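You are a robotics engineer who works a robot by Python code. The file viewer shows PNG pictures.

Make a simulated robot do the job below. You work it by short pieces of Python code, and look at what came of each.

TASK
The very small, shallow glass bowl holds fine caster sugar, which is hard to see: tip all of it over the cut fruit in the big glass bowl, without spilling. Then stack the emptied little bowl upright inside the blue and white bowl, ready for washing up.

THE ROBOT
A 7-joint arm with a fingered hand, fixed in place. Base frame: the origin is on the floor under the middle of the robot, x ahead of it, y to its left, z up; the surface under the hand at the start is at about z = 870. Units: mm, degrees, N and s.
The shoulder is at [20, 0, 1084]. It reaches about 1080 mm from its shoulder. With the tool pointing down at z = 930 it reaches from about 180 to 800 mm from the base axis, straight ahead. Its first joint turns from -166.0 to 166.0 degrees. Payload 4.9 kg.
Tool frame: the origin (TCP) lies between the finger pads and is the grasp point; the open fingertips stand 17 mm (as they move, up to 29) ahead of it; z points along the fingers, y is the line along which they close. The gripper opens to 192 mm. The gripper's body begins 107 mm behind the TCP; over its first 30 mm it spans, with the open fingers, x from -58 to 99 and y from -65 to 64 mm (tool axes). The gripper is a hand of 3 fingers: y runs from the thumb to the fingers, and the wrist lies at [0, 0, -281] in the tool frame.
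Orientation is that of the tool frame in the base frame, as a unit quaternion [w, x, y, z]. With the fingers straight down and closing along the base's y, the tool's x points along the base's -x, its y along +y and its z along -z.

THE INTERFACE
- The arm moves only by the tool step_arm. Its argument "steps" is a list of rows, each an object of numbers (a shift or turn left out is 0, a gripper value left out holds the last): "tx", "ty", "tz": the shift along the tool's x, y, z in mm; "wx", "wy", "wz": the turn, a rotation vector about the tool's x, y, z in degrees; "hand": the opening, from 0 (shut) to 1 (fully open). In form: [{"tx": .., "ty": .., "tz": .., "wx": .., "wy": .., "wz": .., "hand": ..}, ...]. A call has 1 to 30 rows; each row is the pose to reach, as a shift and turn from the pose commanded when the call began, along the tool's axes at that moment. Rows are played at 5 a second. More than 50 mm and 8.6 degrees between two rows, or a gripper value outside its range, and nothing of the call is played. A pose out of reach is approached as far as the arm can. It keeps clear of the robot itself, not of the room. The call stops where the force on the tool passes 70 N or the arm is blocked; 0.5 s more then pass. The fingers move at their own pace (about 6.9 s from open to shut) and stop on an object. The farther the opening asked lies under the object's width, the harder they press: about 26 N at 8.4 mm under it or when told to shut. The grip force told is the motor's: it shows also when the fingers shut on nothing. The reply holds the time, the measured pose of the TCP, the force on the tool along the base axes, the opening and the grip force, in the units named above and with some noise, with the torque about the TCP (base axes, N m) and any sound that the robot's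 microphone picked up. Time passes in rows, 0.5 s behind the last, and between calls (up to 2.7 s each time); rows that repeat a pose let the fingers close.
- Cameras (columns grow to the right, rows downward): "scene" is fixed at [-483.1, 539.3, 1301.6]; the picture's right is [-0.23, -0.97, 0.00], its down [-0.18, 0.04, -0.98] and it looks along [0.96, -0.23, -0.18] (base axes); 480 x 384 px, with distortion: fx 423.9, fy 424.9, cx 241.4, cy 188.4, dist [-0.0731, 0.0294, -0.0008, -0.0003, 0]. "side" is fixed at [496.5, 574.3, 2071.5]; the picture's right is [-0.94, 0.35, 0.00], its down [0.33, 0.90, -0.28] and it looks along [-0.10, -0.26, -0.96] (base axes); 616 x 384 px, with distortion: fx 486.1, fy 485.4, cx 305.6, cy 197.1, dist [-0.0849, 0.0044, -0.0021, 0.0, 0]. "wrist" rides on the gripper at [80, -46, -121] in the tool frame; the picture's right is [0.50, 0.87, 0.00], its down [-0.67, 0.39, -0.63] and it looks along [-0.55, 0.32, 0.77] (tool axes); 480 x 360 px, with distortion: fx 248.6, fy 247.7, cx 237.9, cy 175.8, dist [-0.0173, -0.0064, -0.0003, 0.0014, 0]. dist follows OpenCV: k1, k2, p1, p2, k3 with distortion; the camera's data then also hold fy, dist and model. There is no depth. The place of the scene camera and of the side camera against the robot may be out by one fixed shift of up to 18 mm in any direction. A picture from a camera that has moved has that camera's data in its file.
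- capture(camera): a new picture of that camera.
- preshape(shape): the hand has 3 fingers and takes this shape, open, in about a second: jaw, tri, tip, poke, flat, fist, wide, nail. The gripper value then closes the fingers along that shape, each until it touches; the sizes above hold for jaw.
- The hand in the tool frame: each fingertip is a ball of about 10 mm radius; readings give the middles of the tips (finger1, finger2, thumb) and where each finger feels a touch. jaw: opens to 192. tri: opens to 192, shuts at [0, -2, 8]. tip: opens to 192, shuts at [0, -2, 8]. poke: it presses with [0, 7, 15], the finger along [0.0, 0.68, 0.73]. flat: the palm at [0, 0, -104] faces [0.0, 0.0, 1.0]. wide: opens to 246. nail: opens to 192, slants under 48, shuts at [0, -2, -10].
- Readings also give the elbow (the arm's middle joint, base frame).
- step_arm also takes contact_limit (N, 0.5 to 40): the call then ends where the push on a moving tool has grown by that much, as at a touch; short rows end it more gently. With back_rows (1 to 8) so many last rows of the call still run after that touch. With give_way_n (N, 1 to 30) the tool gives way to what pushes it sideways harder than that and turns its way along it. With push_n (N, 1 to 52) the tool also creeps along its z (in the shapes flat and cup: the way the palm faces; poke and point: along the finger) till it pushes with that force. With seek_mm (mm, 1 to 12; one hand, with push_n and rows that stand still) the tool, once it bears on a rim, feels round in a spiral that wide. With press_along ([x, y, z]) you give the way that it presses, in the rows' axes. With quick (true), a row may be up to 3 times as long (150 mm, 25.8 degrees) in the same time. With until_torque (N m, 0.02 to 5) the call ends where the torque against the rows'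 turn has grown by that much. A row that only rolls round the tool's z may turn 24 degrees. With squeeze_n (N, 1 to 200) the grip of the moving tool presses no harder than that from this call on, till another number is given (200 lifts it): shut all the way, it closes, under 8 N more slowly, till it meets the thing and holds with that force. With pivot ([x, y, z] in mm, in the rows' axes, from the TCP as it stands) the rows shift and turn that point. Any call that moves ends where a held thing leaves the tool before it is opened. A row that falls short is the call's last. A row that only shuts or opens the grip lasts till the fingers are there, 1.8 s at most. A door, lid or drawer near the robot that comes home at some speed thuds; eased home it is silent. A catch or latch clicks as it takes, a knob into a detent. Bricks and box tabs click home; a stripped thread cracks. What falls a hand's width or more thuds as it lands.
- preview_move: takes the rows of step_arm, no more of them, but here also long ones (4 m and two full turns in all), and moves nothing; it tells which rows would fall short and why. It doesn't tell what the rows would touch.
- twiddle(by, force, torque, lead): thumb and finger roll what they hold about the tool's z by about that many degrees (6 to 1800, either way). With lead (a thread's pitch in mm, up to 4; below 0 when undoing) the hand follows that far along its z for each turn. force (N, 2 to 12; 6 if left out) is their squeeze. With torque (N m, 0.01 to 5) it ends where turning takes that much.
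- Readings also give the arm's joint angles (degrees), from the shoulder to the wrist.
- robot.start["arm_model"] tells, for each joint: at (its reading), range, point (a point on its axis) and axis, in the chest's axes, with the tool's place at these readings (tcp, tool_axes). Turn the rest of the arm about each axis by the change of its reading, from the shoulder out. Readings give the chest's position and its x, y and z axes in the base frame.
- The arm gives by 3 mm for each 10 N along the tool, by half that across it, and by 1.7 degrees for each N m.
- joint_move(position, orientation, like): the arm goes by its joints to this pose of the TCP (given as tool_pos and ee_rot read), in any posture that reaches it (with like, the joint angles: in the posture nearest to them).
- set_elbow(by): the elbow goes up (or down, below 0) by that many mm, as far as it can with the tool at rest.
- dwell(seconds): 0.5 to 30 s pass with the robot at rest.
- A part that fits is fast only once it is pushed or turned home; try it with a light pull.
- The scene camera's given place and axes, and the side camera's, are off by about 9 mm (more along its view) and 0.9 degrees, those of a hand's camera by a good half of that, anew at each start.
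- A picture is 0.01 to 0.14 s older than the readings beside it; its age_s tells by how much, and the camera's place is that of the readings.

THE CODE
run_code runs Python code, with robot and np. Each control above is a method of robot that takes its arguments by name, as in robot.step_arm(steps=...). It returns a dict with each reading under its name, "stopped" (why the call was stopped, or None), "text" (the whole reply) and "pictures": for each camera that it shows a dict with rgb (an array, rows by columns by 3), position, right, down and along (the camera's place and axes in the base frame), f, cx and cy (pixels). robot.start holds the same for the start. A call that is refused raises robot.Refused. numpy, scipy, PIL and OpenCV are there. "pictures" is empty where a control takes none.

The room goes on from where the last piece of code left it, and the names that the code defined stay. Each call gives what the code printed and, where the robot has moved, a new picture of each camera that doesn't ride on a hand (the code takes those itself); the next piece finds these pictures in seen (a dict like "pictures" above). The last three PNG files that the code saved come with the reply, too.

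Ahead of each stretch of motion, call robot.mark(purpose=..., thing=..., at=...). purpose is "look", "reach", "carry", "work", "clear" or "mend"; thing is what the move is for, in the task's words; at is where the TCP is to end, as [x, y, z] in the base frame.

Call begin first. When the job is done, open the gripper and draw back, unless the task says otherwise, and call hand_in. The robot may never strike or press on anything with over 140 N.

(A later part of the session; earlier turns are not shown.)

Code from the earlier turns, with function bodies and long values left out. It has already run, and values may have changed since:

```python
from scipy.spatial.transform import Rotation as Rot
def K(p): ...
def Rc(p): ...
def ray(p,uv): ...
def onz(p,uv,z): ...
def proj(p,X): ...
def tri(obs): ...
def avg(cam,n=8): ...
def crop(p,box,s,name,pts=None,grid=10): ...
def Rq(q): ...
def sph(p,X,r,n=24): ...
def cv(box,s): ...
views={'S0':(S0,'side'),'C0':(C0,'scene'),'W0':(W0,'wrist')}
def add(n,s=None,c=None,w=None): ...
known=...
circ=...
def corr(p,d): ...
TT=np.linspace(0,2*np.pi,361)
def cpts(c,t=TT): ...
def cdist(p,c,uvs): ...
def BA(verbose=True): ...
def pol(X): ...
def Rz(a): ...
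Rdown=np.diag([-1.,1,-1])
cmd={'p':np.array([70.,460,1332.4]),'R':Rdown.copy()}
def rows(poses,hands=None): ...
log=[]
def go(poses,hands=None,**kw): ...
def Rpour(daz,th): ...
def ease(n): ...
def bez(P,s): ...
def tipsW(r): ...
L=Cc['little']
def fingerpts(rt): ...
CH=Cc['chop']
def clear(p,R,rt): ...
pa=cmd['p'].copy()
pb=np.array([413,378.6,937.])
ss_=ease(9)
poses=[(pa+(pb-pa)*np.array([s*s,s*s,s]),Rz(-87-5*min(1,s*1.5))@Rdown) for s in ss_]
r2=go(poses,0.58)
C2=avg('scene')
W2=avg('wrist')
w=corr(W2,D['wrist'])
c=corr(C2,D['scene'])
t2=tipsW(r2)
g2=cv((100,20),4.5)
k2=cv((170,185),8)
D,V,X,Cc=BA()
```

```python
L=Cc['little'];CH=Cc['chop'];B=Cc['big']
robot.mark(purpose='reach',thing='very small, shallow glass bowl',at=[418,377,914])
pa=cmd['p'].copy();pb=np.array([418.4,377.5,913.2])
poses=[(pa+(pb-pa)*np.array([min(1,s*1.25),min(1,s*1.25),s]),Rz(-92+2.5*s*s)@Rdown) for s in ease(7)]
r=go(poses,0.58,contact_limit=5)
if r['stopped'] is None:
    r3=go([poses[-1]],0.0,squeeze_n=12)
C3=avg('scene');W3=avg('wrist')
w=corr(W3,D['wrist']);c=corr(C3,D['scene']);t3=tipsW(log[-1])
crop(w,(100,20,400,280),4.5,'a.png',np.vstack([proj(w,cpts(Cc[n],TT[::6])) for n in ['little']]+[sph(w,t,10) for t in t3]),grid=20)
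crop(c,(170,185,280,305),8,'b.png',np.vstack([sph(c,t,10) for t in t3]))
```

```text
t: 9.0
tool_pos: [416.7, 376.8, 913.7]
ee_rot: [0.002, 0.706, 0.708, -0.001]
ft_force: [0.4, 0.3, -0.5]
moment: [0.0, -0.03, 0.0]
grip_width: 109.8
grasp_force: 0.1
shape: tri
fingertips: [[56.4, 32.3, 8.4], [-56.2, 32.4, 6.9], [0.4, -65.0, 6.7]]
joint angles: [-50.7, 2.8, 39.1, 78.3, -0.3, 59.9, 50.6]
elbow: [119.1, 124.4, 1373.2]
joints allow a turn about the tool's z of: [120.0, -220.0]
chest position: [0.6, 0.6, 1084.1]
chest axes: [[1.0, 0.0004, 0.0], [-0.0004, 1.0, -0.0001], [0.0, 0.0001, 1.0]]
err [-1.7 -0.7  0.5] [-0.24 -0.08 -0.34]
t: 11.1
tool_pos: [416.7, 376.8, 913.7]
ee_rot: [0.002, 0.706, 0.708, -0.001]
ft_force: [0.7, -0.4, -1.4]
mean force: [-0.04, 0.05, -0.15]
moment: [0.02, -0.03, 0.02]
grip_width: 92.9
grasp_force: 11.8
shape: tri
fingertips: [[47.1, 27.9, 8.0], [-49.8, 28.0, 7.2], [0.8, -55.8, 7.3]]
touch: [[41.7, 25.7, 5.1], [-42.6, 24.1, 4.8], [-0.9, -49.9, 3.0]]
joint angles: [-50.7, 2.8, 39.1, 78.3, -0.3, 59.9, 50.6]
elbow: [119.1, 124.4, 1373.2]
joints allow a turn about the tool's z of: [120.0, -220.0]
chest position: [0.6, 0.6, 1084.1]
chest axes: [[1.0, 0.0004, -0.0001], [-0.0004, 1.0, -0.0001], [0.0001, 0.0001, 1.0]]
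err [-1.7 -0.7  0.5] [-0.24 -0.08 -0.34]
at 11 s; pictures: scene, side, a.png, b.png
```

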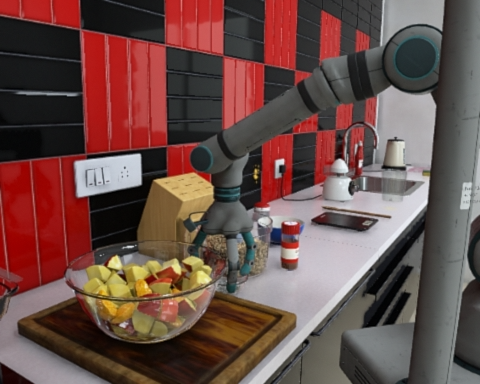

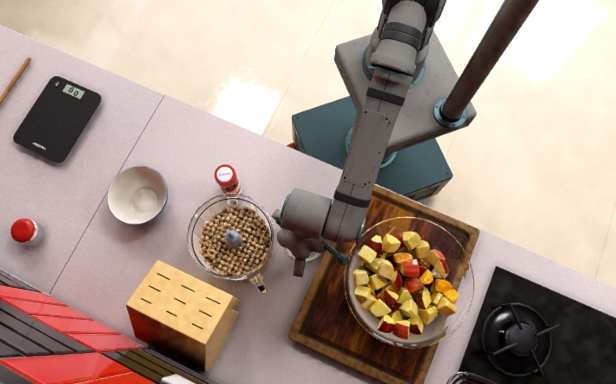

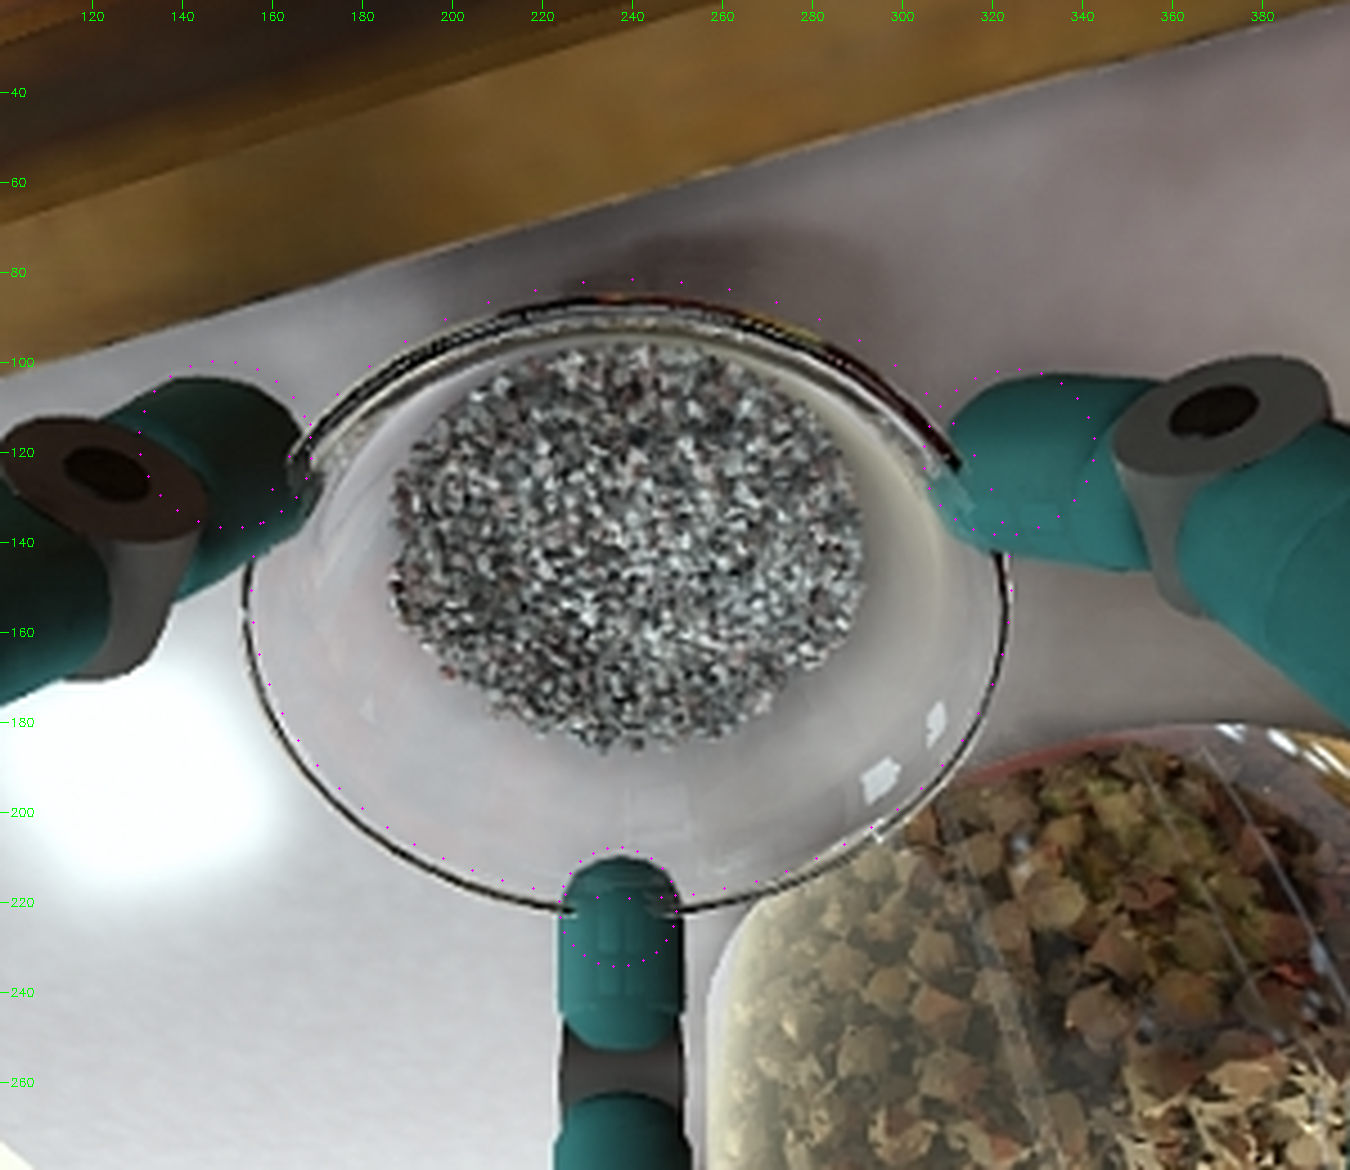

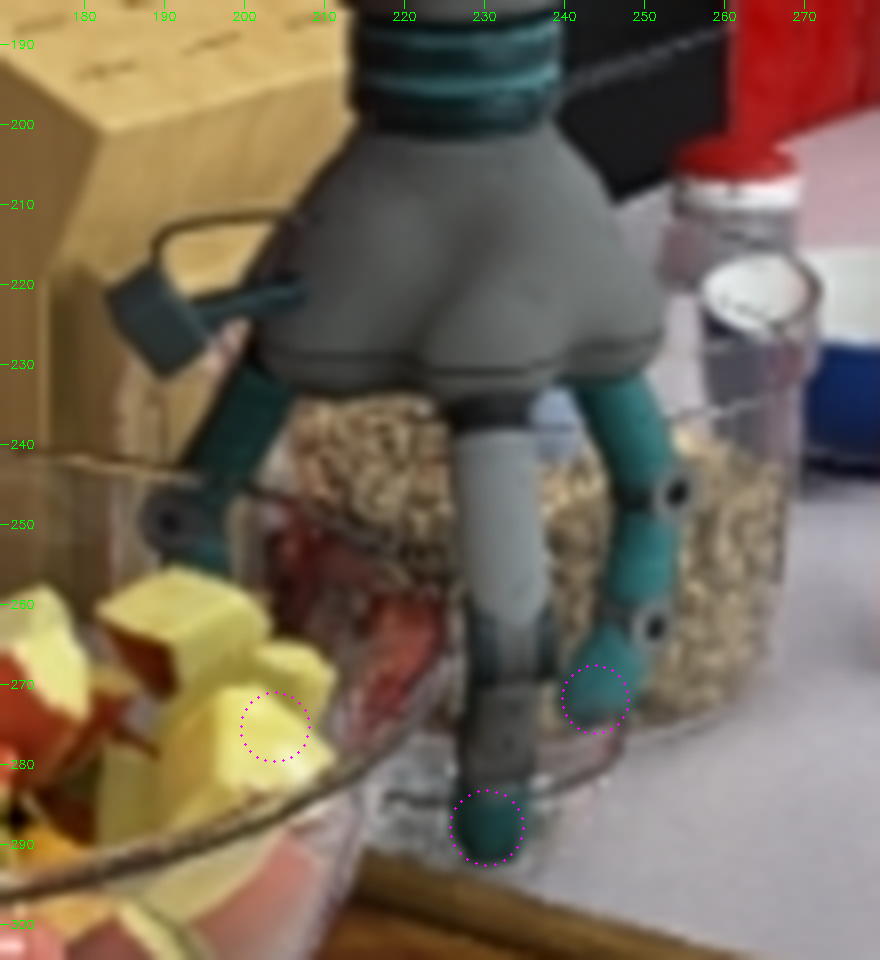

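```python
lipT=np.array([-.866*50.5,-25.25,3.])
def bodypts():
    out=list(fingerpts(56))
    for az in (30,150,270): out.append([43*np.cos(np.radians(az)),43*np.sin(np.radians(az)),-120,22])
    for z,r in [(-105,48),(-115,54),(-130,52),(-145,44),(-165,35),(-185,35),(-205,36),(-225,42)]:
        for u in TT[::15]: out.append([r*np.cos(u),r*np.sin(u),z,0])
    out.append([0,0,-281,66]);out.append([88,-50,-135,20])
    for z,r in [(3,51),(15,46),(28,39),(38,32),(43,26)]:
        for u in TT[::10]: out.append([r*np.cos(u),r*np.sin(u),z,0])
    return np.array(out)
BP=bodypts()
def clr(p,R):
    Wp=p+BP[:,:3]@R.T;rad=BP[:,3];z=Wp[:,2]
    r=np.linalg.norm(Wp[:,:2]-B[:2],axis=1)
    rim=np.hypot(r-139,z-1015)-3-rad
    fruit=np.hypot(np.maximum(r-125,0),np.maximum(z-np.where(r<70,1005,1016),0))-rad
    r=np.linalg.norm(Wp[:,:2]-CH[:2],axis=1)
    d1=np.hypot(np.maximum(r-97.5,0),np.maximum(np.maximum(z-1002,982-z),0));d2=np.hypot(np.maximum(r-90,0),np.maximum(z-1002,0));d3=np.hypot(np.maximum(r-15,0),np.maximum(z-1030,0))
    sp=np.hypot(np.maximum(np.linalg.norm(Wp[:,:2]-X['spice'][:2],axis=1)-27,0),np.maximum(z-998,0))-rad
    return np.array([rim.min(),fruit.min(),(np.minimum(np.minimum(d1,d2),d3)-rad).min(),sp.min()])
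DAZ=295;dv=np.array([np.cos(np.radians(DAZ)),np.sin(np.radians(DAZ)),0])
from scipy.interpolate import PchipInterpolator as PC
zl=PC([0,20,45,70,85,95,105,118,130],[1078,1056,1036,1030,1034,1052,1078,1116,1160])
ol=PC([0,45,90,130],[-8,-15,-12,5])
def pour(th):
    R=Rpour(DAZ,th);lip=np.array([B[0],B[1],float(zl(th))])+dv*float(ol(th));return lip-R@lipT,R
for th in [15,30,45,60,70,80,85,90,95,100,105,110,118,125]: print(th,pour(th)[0],clr(*pour(th)))
pa=cmd['p'].copy();pe,Re=pour(15)
ctrl=[pa,pa+[-6,2,90],[412,378,1110],[390,400,1135],pe]
def sm(x): x=np.clip(x,0,1);return x*x*(3-2*x)
carry=[(bez(ctrl,s),Rpour(240.5+(DAZ-240.5)*np.clip((s-.4)/.6,0,1)**1.5,15*np.clip((s-.7)/.3,0,1)**2)) for s in ease(26)]
for i,(p,R) in enumerate(carry): print(p,clr(p,R),round(np.linalg.norm(p-carry[max(i-1,0)][0]),1),round(np.degrees(Rot.from_matrix(R@carry[max(i-1,0)][1].T).magnitude()),1))
```

```text
15 [ 217.84  607.89 1076.87] [ 47.95  18.17 290.49 447.14]
30 [ 219.23  604.91 1074.34] [ 49.23  14.6  273.08 422.94]
45 [ 222.49  597.91 1073.83] [ 57.97  15.61 256.48 345.96]
60 [ 227.28  587.65 1076.46] [ 66.97  23.68 195.06 270.09]
70 [ 231.01  579.64 1078.48] [ 59.31  24.53 151.24 222.45]
80 [ 235.04  571.01 1082.13] [ 40.78  20.47 111.23 181.09]
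85 [ 237.12  566.54 1084.57] [ 31.72  17.81  93.54 163.78]
90 [ 239.22  562.03 1091.45] [ 27.36  19.68  80.46 151.05]
95 [ 241.44  557.28 1102.05] [ 26.8   22.23  71.15 142.09]
100 [ 243.84  552.13 1113.44] [ 26.99  23.65  63.73 135.49]
105 [ 246.38  546.68 1126.  ] [ 28.06  26.13  58.41 131.43]
110 [ 249.03  541.   1138.31] [ 29.57  28.98  54.63 129.55]
118 [ 253.38  531.68 1159.18] [ 34.93  36.23  52.48 131.56]
125 [ 257.18  523.53 1180.21] [ 36.99  45.04  54.41 138.25]
[418.3  377.53 914.76] [ 14.44  23.81   3.86 113.21] 0.0 0.0
[418.   377.63 919.29] [ 18.58  27.21   1.5  113.45] 4.5 0.0
[417.56 377.77 926.59] [ 25.42  33.07   0.76 113.81] 7.3 0.0
[416.98 377.95 936.45] [ 34.84  41.5    1.18 114.28] 9.9 0.0
[416.29 378.19 948.61] [ 42.93  52.41   2.13 114.97] 12.2 0.0
[415.47 378.51 962.77] [ 41.4   58.34   8.33 117.08] 14.2 0.0
[414.47 379.01 978.5 ] [ 43.15  59.35   9.37 121.33] 15.8 0.0
[413.18 379.83 995.33] [ 45.45  62.12  11.63 128.05] 16.9 0.0
[ 411.44  381.18 1012.68] [ 44.14  60.85  22.35 134.45] 17.5 0.0
[ 409.03  383.34 1029.96] [ 46.59  62.16  32.09 141.96] 17.6 0.0
[ 405.67  386.64 1046.52] [ 48.14  63.67  44.76 151.99] 17.2 0.0
[ 401.05  391.47 1061.77] [ 49.15  63.61  57.81 164.26] 16.7 1.0
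[ 394.87  398.21 1075.18] [ 47.91  61.88  72.36 178.45] 16.2 2.7
[ 386.81  407.24 1086.3 ] [ 44.9   58.22  86.22 194.53] 16.4 3.6
[ 376.65  418.85 1094.83] [ 41.51  52.5   99.78 212.62] 17.6 4.3
[ 364.25  433.2  1100.63] [ 40.06  46.21 114.1  232.29] 19.8 4.8
[ 349.65  450.29 1103.71] [ 42.7   44.72 130.16 254.3 ] 22.7 5.1
[ 333.04  469.88 1104.26] [ 42.87  44.94 148.8  278.67] 25.7 5.3
[ 314.85  491.47 1102.61] [ 44.85  42.53 170.1  305.32] 28.3 5.5
[ 295.71  514.3  1099.23] [ 59.11  38.32 190.89 333.8 ] 30.0 5.5
[ 276.48  537.32 1094.71] [ 69.75  43.9  213.84 363.08] 30.3 5.3
[ 258.2   559.26 1089.66] [ 80.35  38.03 237.83 388.88] 29.0 4.8
[ 242.03  578.71 1084.76] [ 80.65  32.43 260.12 411.91] 25.8 4.2
[ 229.19  594.2  1080.64] [ 64.03  26.67 275.86 430.45] 20.5 3.2
[ 220.8   604.31 1077.87] [ 52.18  20.25 286.61 442.76] 13.4 2.1
[ 217.84  607.89 1076.87] [ 47.95  18.17 290.49 447.14] 4.7 0.7
at 11 s; pictures: none, as the robot has not moved
```

```python
def carrypose(s):
    p=bez(ctrl,s);up=p[2]-pa[2]
    f=np.tanh(up/26.)*(1-sm((s-.4)/.5))
    return p+f*np.array([-13,3.5,0]),Rpour(240.5-3.5*f+(DAZ-240.5)*np.clip((s-.35)/.65,0,1)**1.5,15*np.clip((s-.7)/.3,0,1)**2)
carry=[carrypose(s) for s in ease(26)]
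cl=np.array([clr(*q) for q in carry]);print(cl[:6],cl.min(0))
assert cl[1:].min()>5
robot.mark(purpose='carry',thing='very small, shallow glass bowl with the caster sugar',at=[round(float(a)) for a in pe])
r4=go(carry)
def rimT(c=(0,0,3),r=50.2): return cpts([*c,r],TT[::6])
def look(r,box=(40,130,330,350)):
    global Wn,Cn,Sn
    Wn=corr(avg('wrist',4),D['wrist']);Cn=corr(avg('scene',4),D['scene']);Sn=corr(avg('side',4),D['side'])
    Y=np.array(r['tool_pos'])+rimT()@Rq(r['ee_rot']).T
    crop(Wn,(60,0,420,300),3.5,'a.png',proj(Wn,Y),grid=20)
    crop(Cn,box,1200/(box[2]-box[0]),'b.png',grid=20)
look(r4)
```

```text
[[ 14.22  23.43   4.57 113.82]
 [ 17.89  25.9    5.34 115.8 ]
 [ 24.35  30.82   8.83 118.76]
 [ 33.72  38.78  13.53 121.87]
 [ 31.41  47.22  17.11 124.43]
 [ 28.66  45.57  22.06 127.39]] [ 14.22  18.17   4.57 113.82]
t: 16.7
tool_pos: [216.9, 606.9, 1077.2]
ee_rot: [-0.089, 0.297, 0.946, 0.095]
ft_force: [0.0, -0.3, -0.8]
moment: [-0.01, -0.01, 0.03]
grip_width: 92.7
grasp_force: 12.2
shape: tri
fingertips: [[48.6, 27.8, 7.3], [-48.1, 27.6, 6.4], [0.8, -55.8, 7.3]]
touch: [[42.0, 25.2, 4.3], [-43.1, 24.1, 4.9], [-1.2, -49.5, 3.1]]
joint angles: [-73.7, 7.0, 30.4, 60.8, 10.5, 70.8, 16.1]
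elbow: [65.4, 157.9, 1384.0]
joints allow a turn about the tool's z of: [150.0, -180.0]
chest position: [0.6, 0.6, 1084.1]
chest axes: [[1.0, 0.0004, 0.0], [-0.0004, 1.0, -0.0001], [0.0, 0.0001, 1.0]]
err [-0.94 -0.99  0.33] [-0.1   0.11  0.16]
at 17 s; pictures: scene, side, a.png, b.png
```

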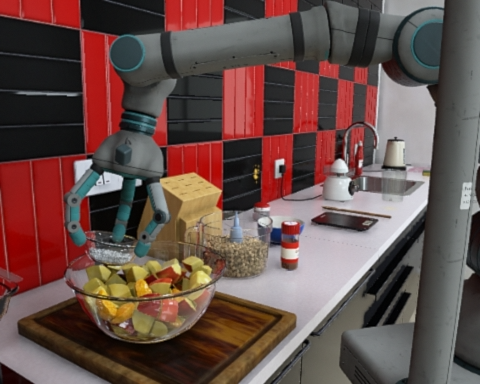

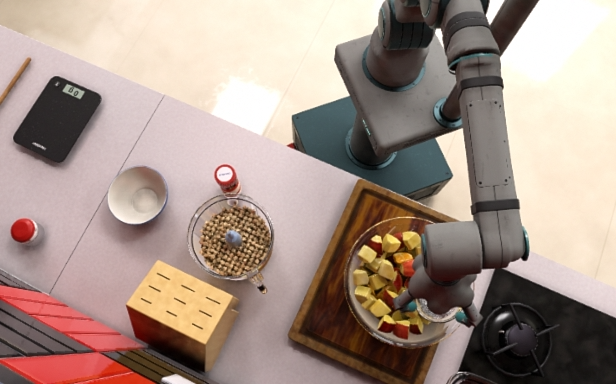

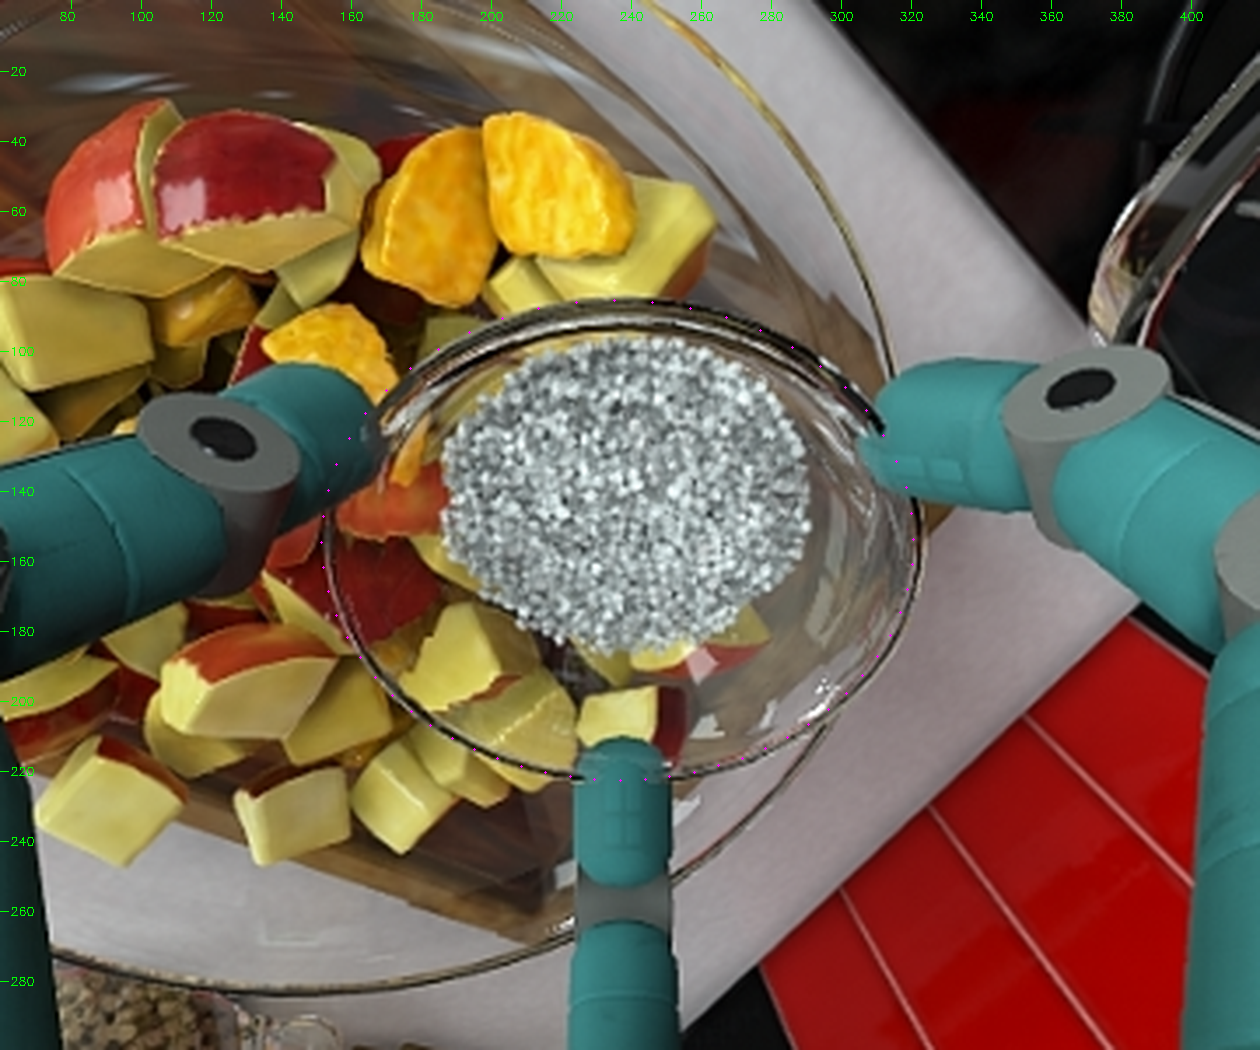

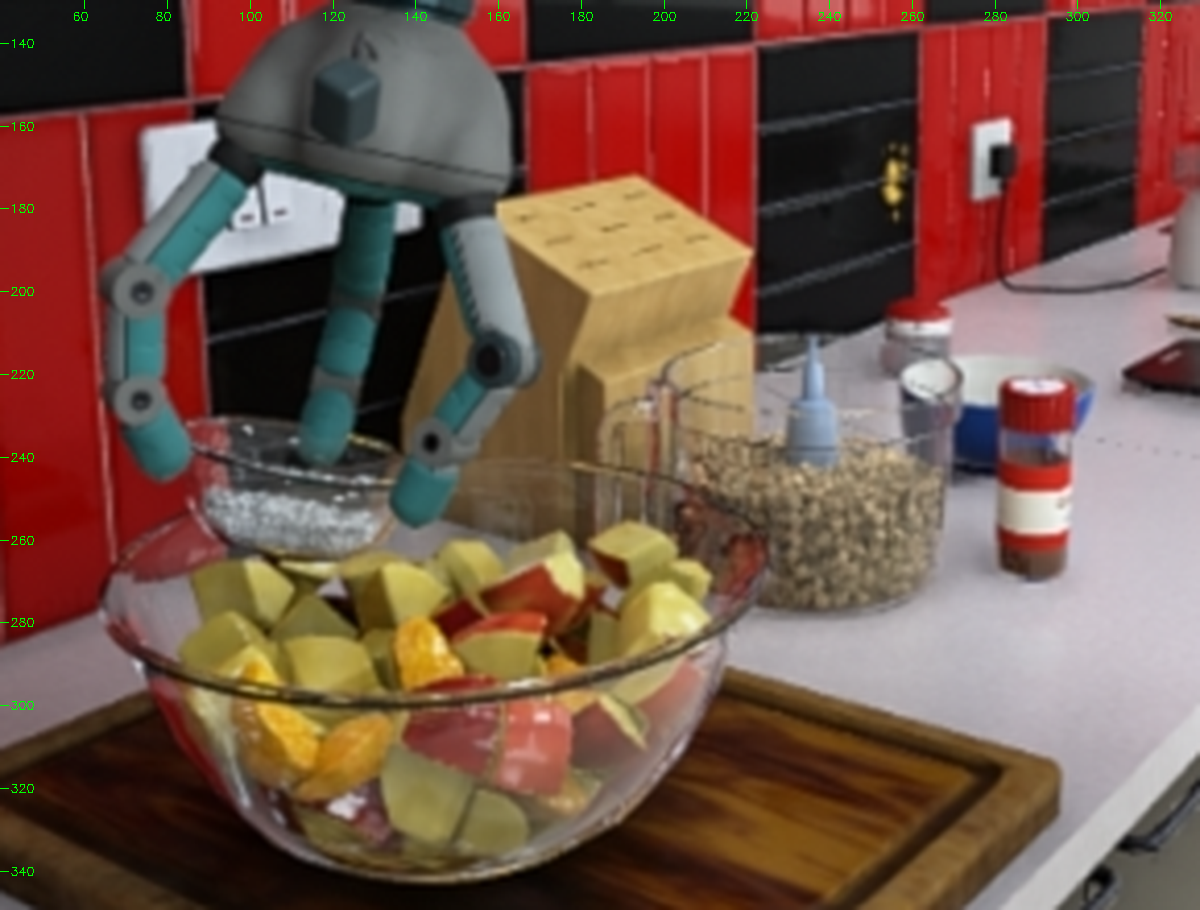

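```python
ol=PC([0,15,45,90,130],[-10,-11.3,-11,-8,5])
ths=PC([0,2,9,16,28,30],[15,20,48,64,90,92])(np.arange(1,31))
poses=[pour(t) for t in ths]
print(np.array([clr(*q) for q in poses]).min(0))
pv=robot.preview_move(steps=rows(poses));print(pv['text'])
assert 'every row' in pv['text']
robot.mark(purpose='work',thing='tip the caster sugar over the cut fruit in the big glass bowl',at=[round(float(a)) for a in pour(115)[0]])
r5=go(poses)
look(r5)
```

```text
[ 24.86  16.57  75.42 144.1 ]
every row is in reach
fingertips at the last pose, as now bent (base frame): [[239.0, 561.0, 1152.0], [281.0, 583.0, 1068.0], [194.0, 542.0, 1068.0]]
t: 23.2
tool_pos: [241.3, 554.8, 1096.7]
ee_rot: [-0.484, 0.21, 0.663, 0.531]
ft_force: [0.2, -0.2, -0.6]
moment: [-0.05, 0.03, 0.0]
grip_width: 93.0
grasp_force: 11.2
shape: tri
fingertips: [[48.6, 27.8, 7.3], [-48.3, 28.0, 7.0], [0.8, -55.8, 7.3]]
touch: [[42.4, 25.3, 5.3], [-43.1, 23.6, 4.8], [-0.4, -50.0, 3.2]]
joint angles: [-39.9, -10.8, 58.4, 77.9, 100.4, 78.8, -66.9]
elbow: [116.8, 81.2, 1355.3]
joints allow a turn about the tool's z of: [240.0, -110.0]
chest position: [0.6, 0.6, 1084.1]
chest axes: [[1.0, 0.0004, 0.0], [-0.0004, 1.0, -0.0001], [0.0, 0.0001, 1.0]]
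err [-0.47 -1.78  1.04] [-0.09 -0.13 -0.23]
at 24 s; pictures: scene, side, a.png, b.png
```

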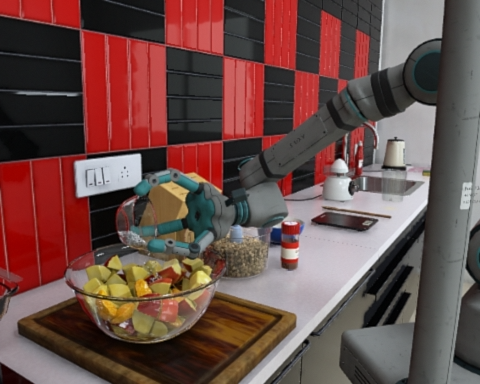

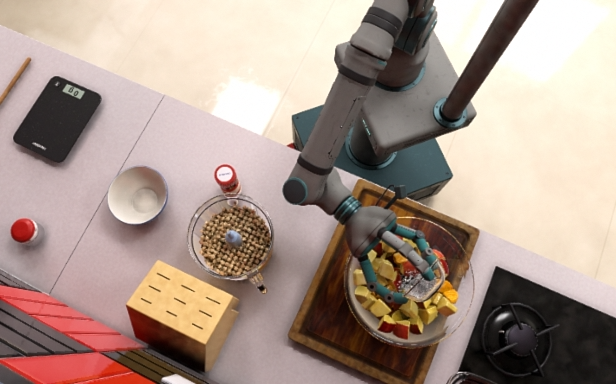

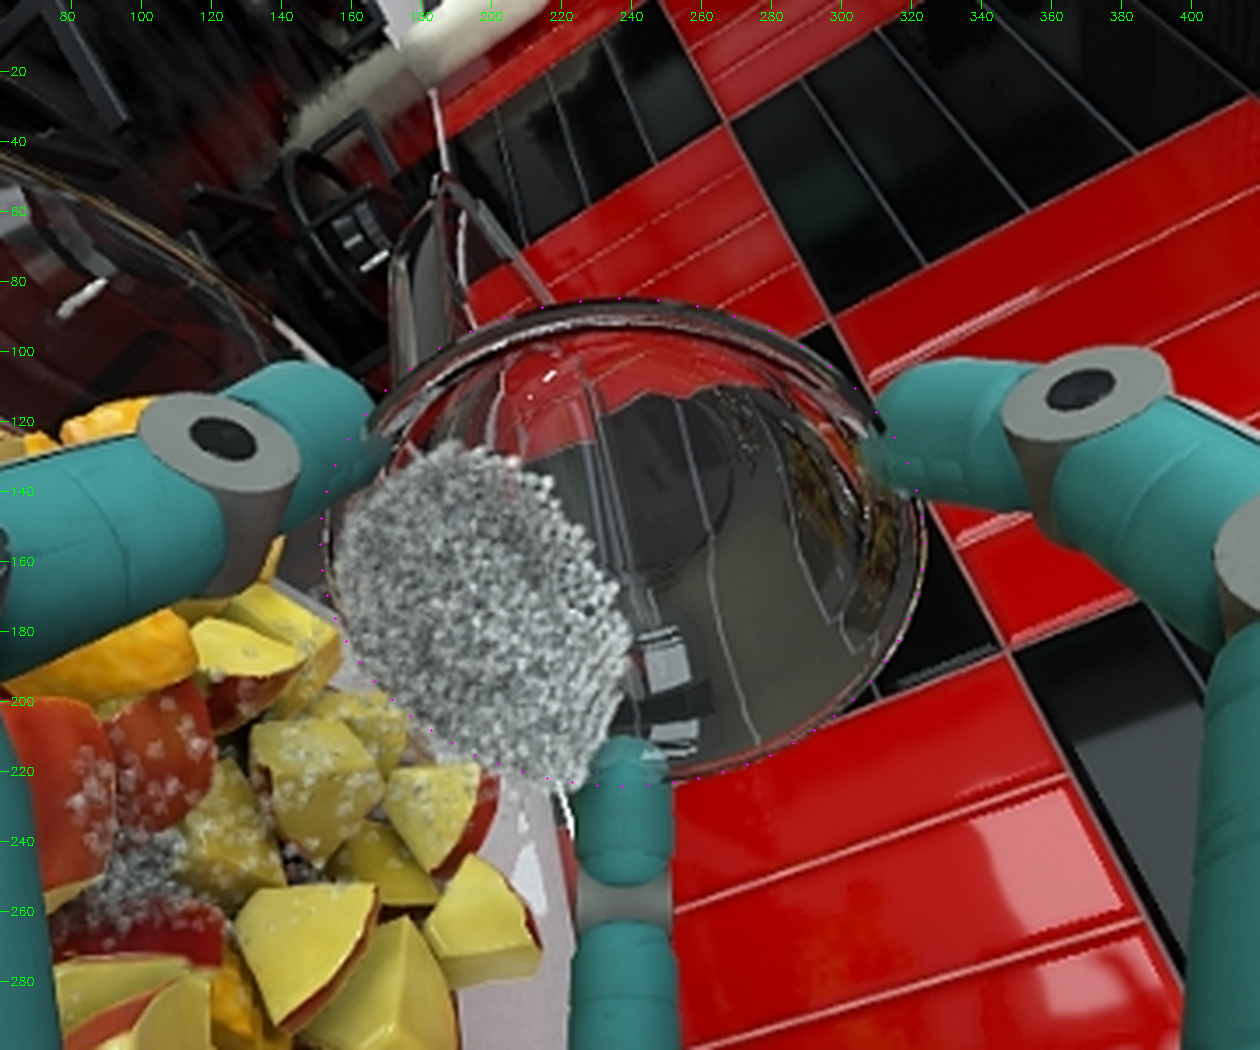

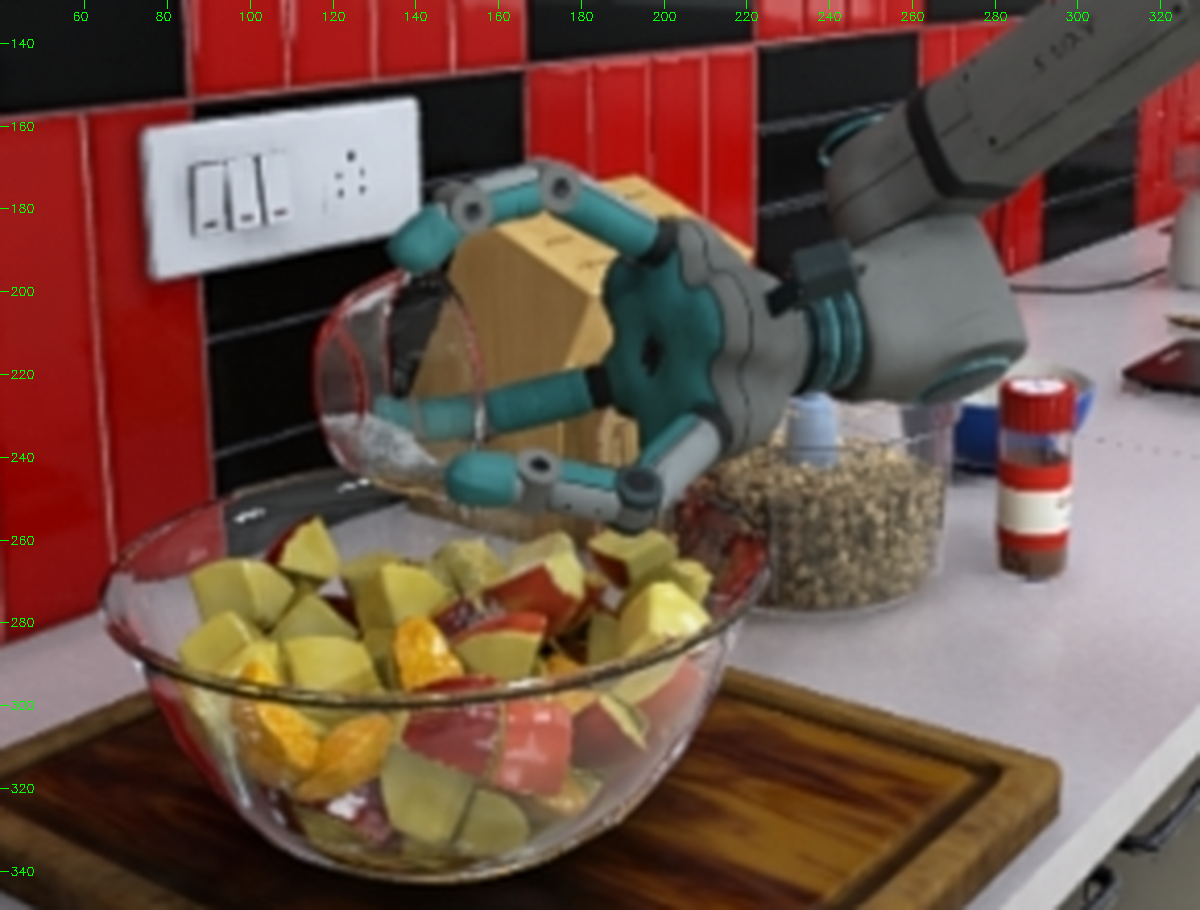

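```python
z92=float(zl(92));o92=float(ol(92))
zl=PC([0,20,45,70,85,92,105,118,130,140],[1078,1056,1036,1030,1034,z92,1072,1105,1146,1192])
ol=PC([0,15,45,92,130],[-10,-11.3,-11,o92,-7])
ths=np.linspace(92,120,27)[1:]
poses=[pour(t) for t in ths]
cl=np.array([clr(*q) for q in poses]);print(cl[::3],clr(*pour(130)),clr(*pour(140)))
assert cl.min()>12
r6=go(poses)
look(r6)
```

```text
[[ 24.44  21.41  73.21 142.1 ]
 [ 23.66  20.97  67.2  136.95]
 [ 23.57  20.51  62.16 133.04]
 [ 22.64  20.14  58.09 130.39]
 [ 21.84  20.18  55.01 129.  ]
 [ 21.65  20.65  52.96 128.87]
 [ 22.32  21.68  51.96 130.01]
 [ 24.05  23.45  51.98 132.36]
 [ 23.43  25.85  52.97 135.88]] [ 20.43  30.42  62.32 155.49] [  6.59  22.06  77.54 181.74]
t: 31.8
tool_pos: [250.9, 534.9, 1154.3]
ee_rot: [-0.586, 0.15, 0.478, 0.637]
ft_force: [1.0, 0.3, -0.4]
moment: [-0.01, 0.02, -0.03]
grip_width: 93.0
grasp_force: 11.7
shape: tri
fingertips: [[48.4, 28.1, 8.1], [-48.3, 28.0, 7.0], [0.8, -55.8, 7.3]]
touch: [[42.2, 25.8, 4.7], [-41.5, 23.4, 4.4], [-1.2, -49.4, 2.4]]
joint angles: [-38.7, -3.3, 63.4, 73.7, 120.7, 101.4, -74.3]
elbow: [150.6, 104.7, 1321.4]
joints allow a turn about the tool's z of: [250.0, -100.0]
chest position: [0.6, 0.6, 1084.1]
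chest axes: [[1.0, 0.0004, -0.0001], [-0.0004, 1.0, -0.0001], [0.0001, 0.0001, 1.0]]
err [-0.91 -0.15  1.07] [-0.13 -0.03  0.21]
at 32 s; pictures: scene, side, a.png, b.png
```

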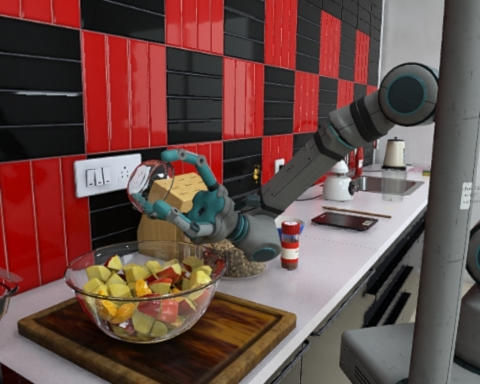

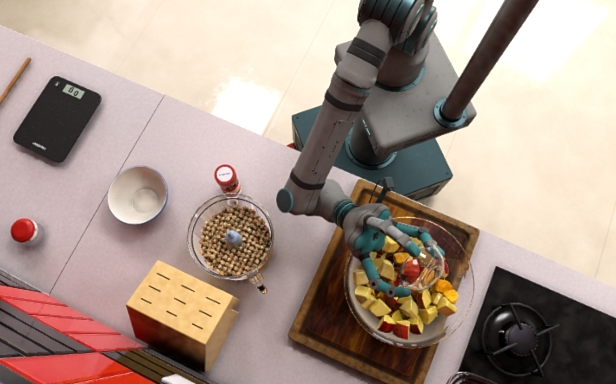

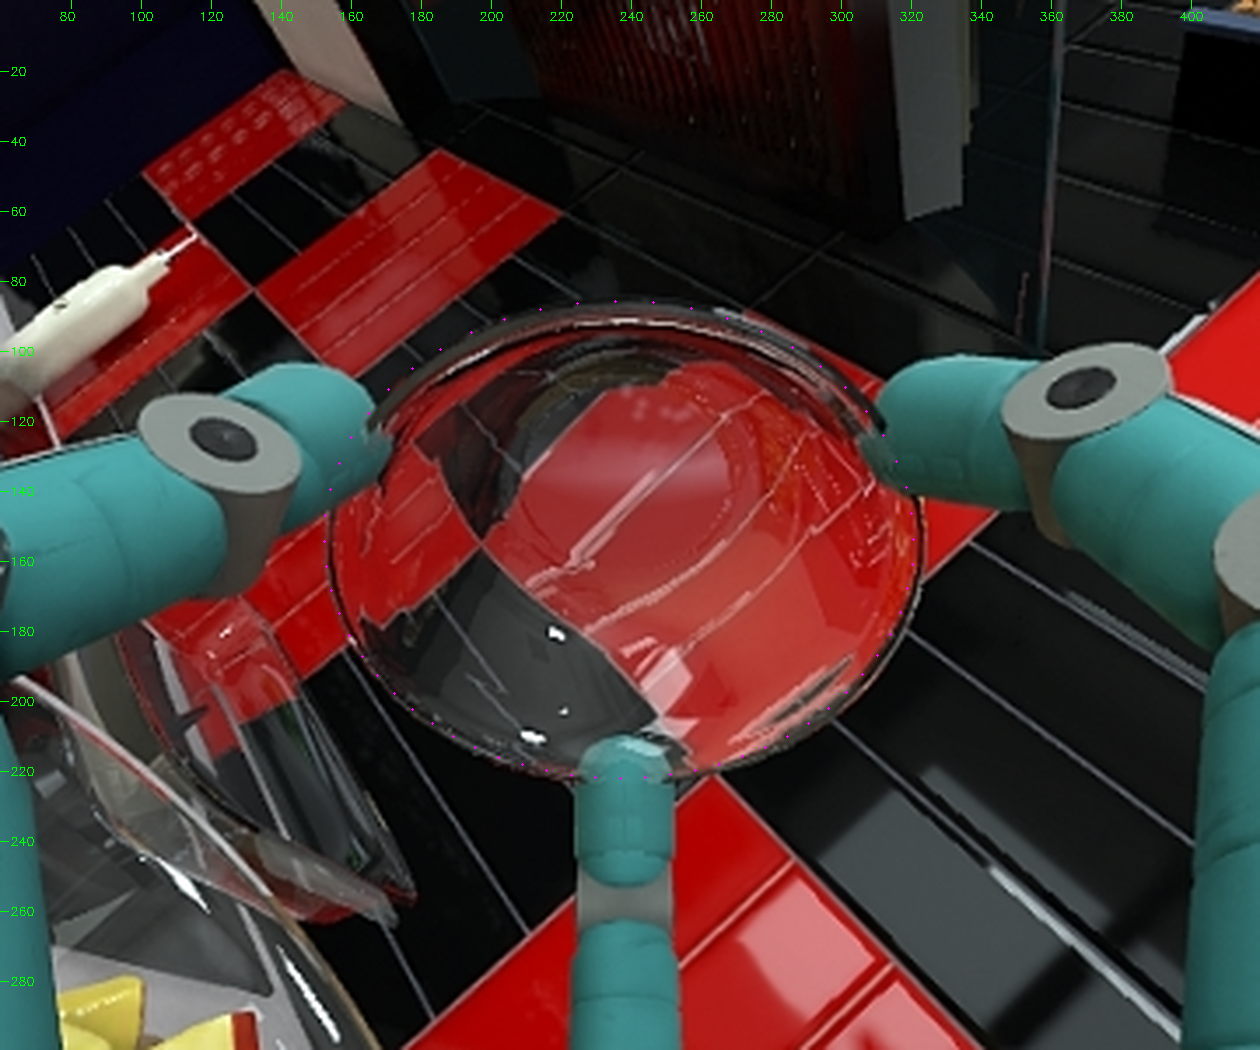

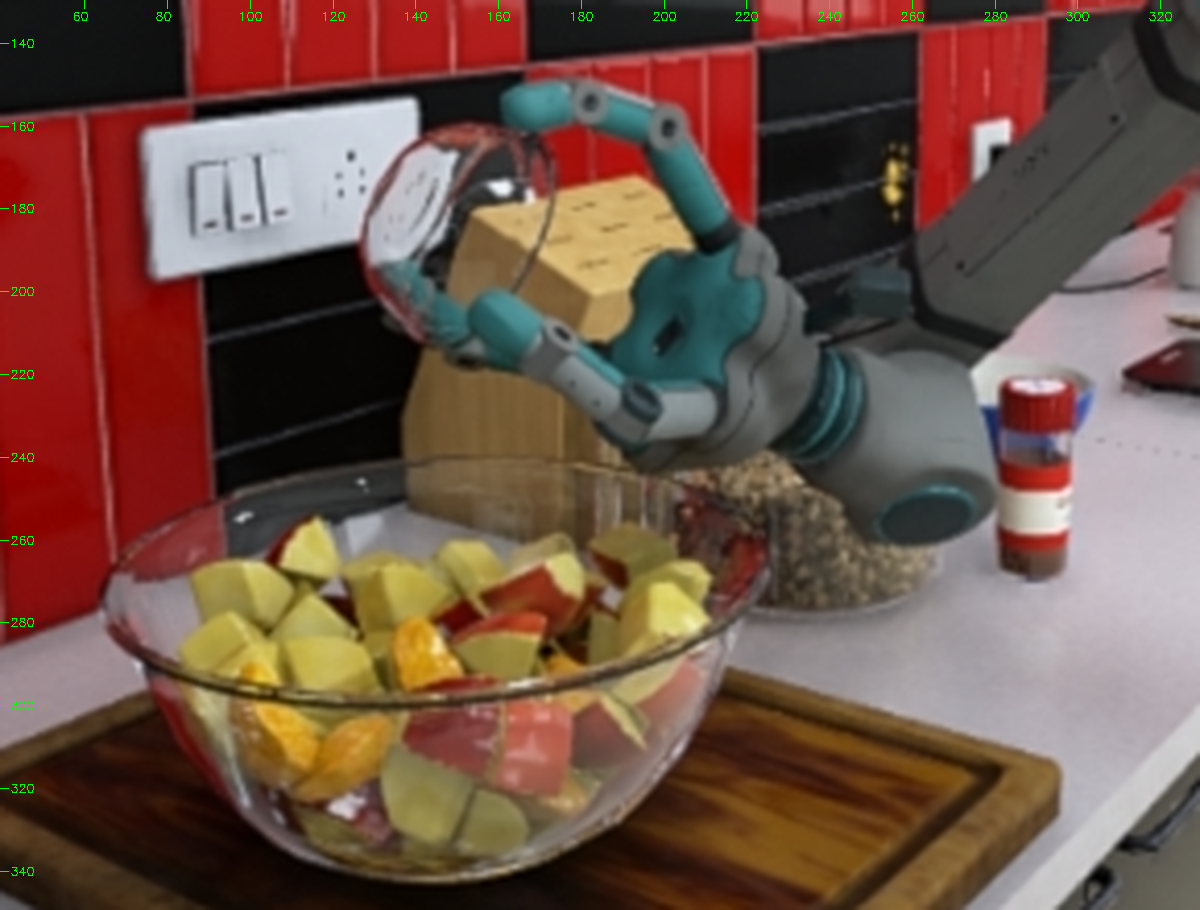

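```python
crop(Wn,(145,75,330,235),7,'a.png',grid=20)
BL=Cc['blue'];w=V['W1']
crop(w,(270,235,365,315),12,'b.png',np.vstack([proj(w,cpts([*BL[:2],z,r],TT[::5])) for z,r in [(BL[2],BL[3]),(915,66),(895,52),(871,36)]]))
crop(Sn,(290,170,500,384),5,'c.png',grid=20)
```

```text
at 32 s; pictures: a.png, b.png, c.png
```

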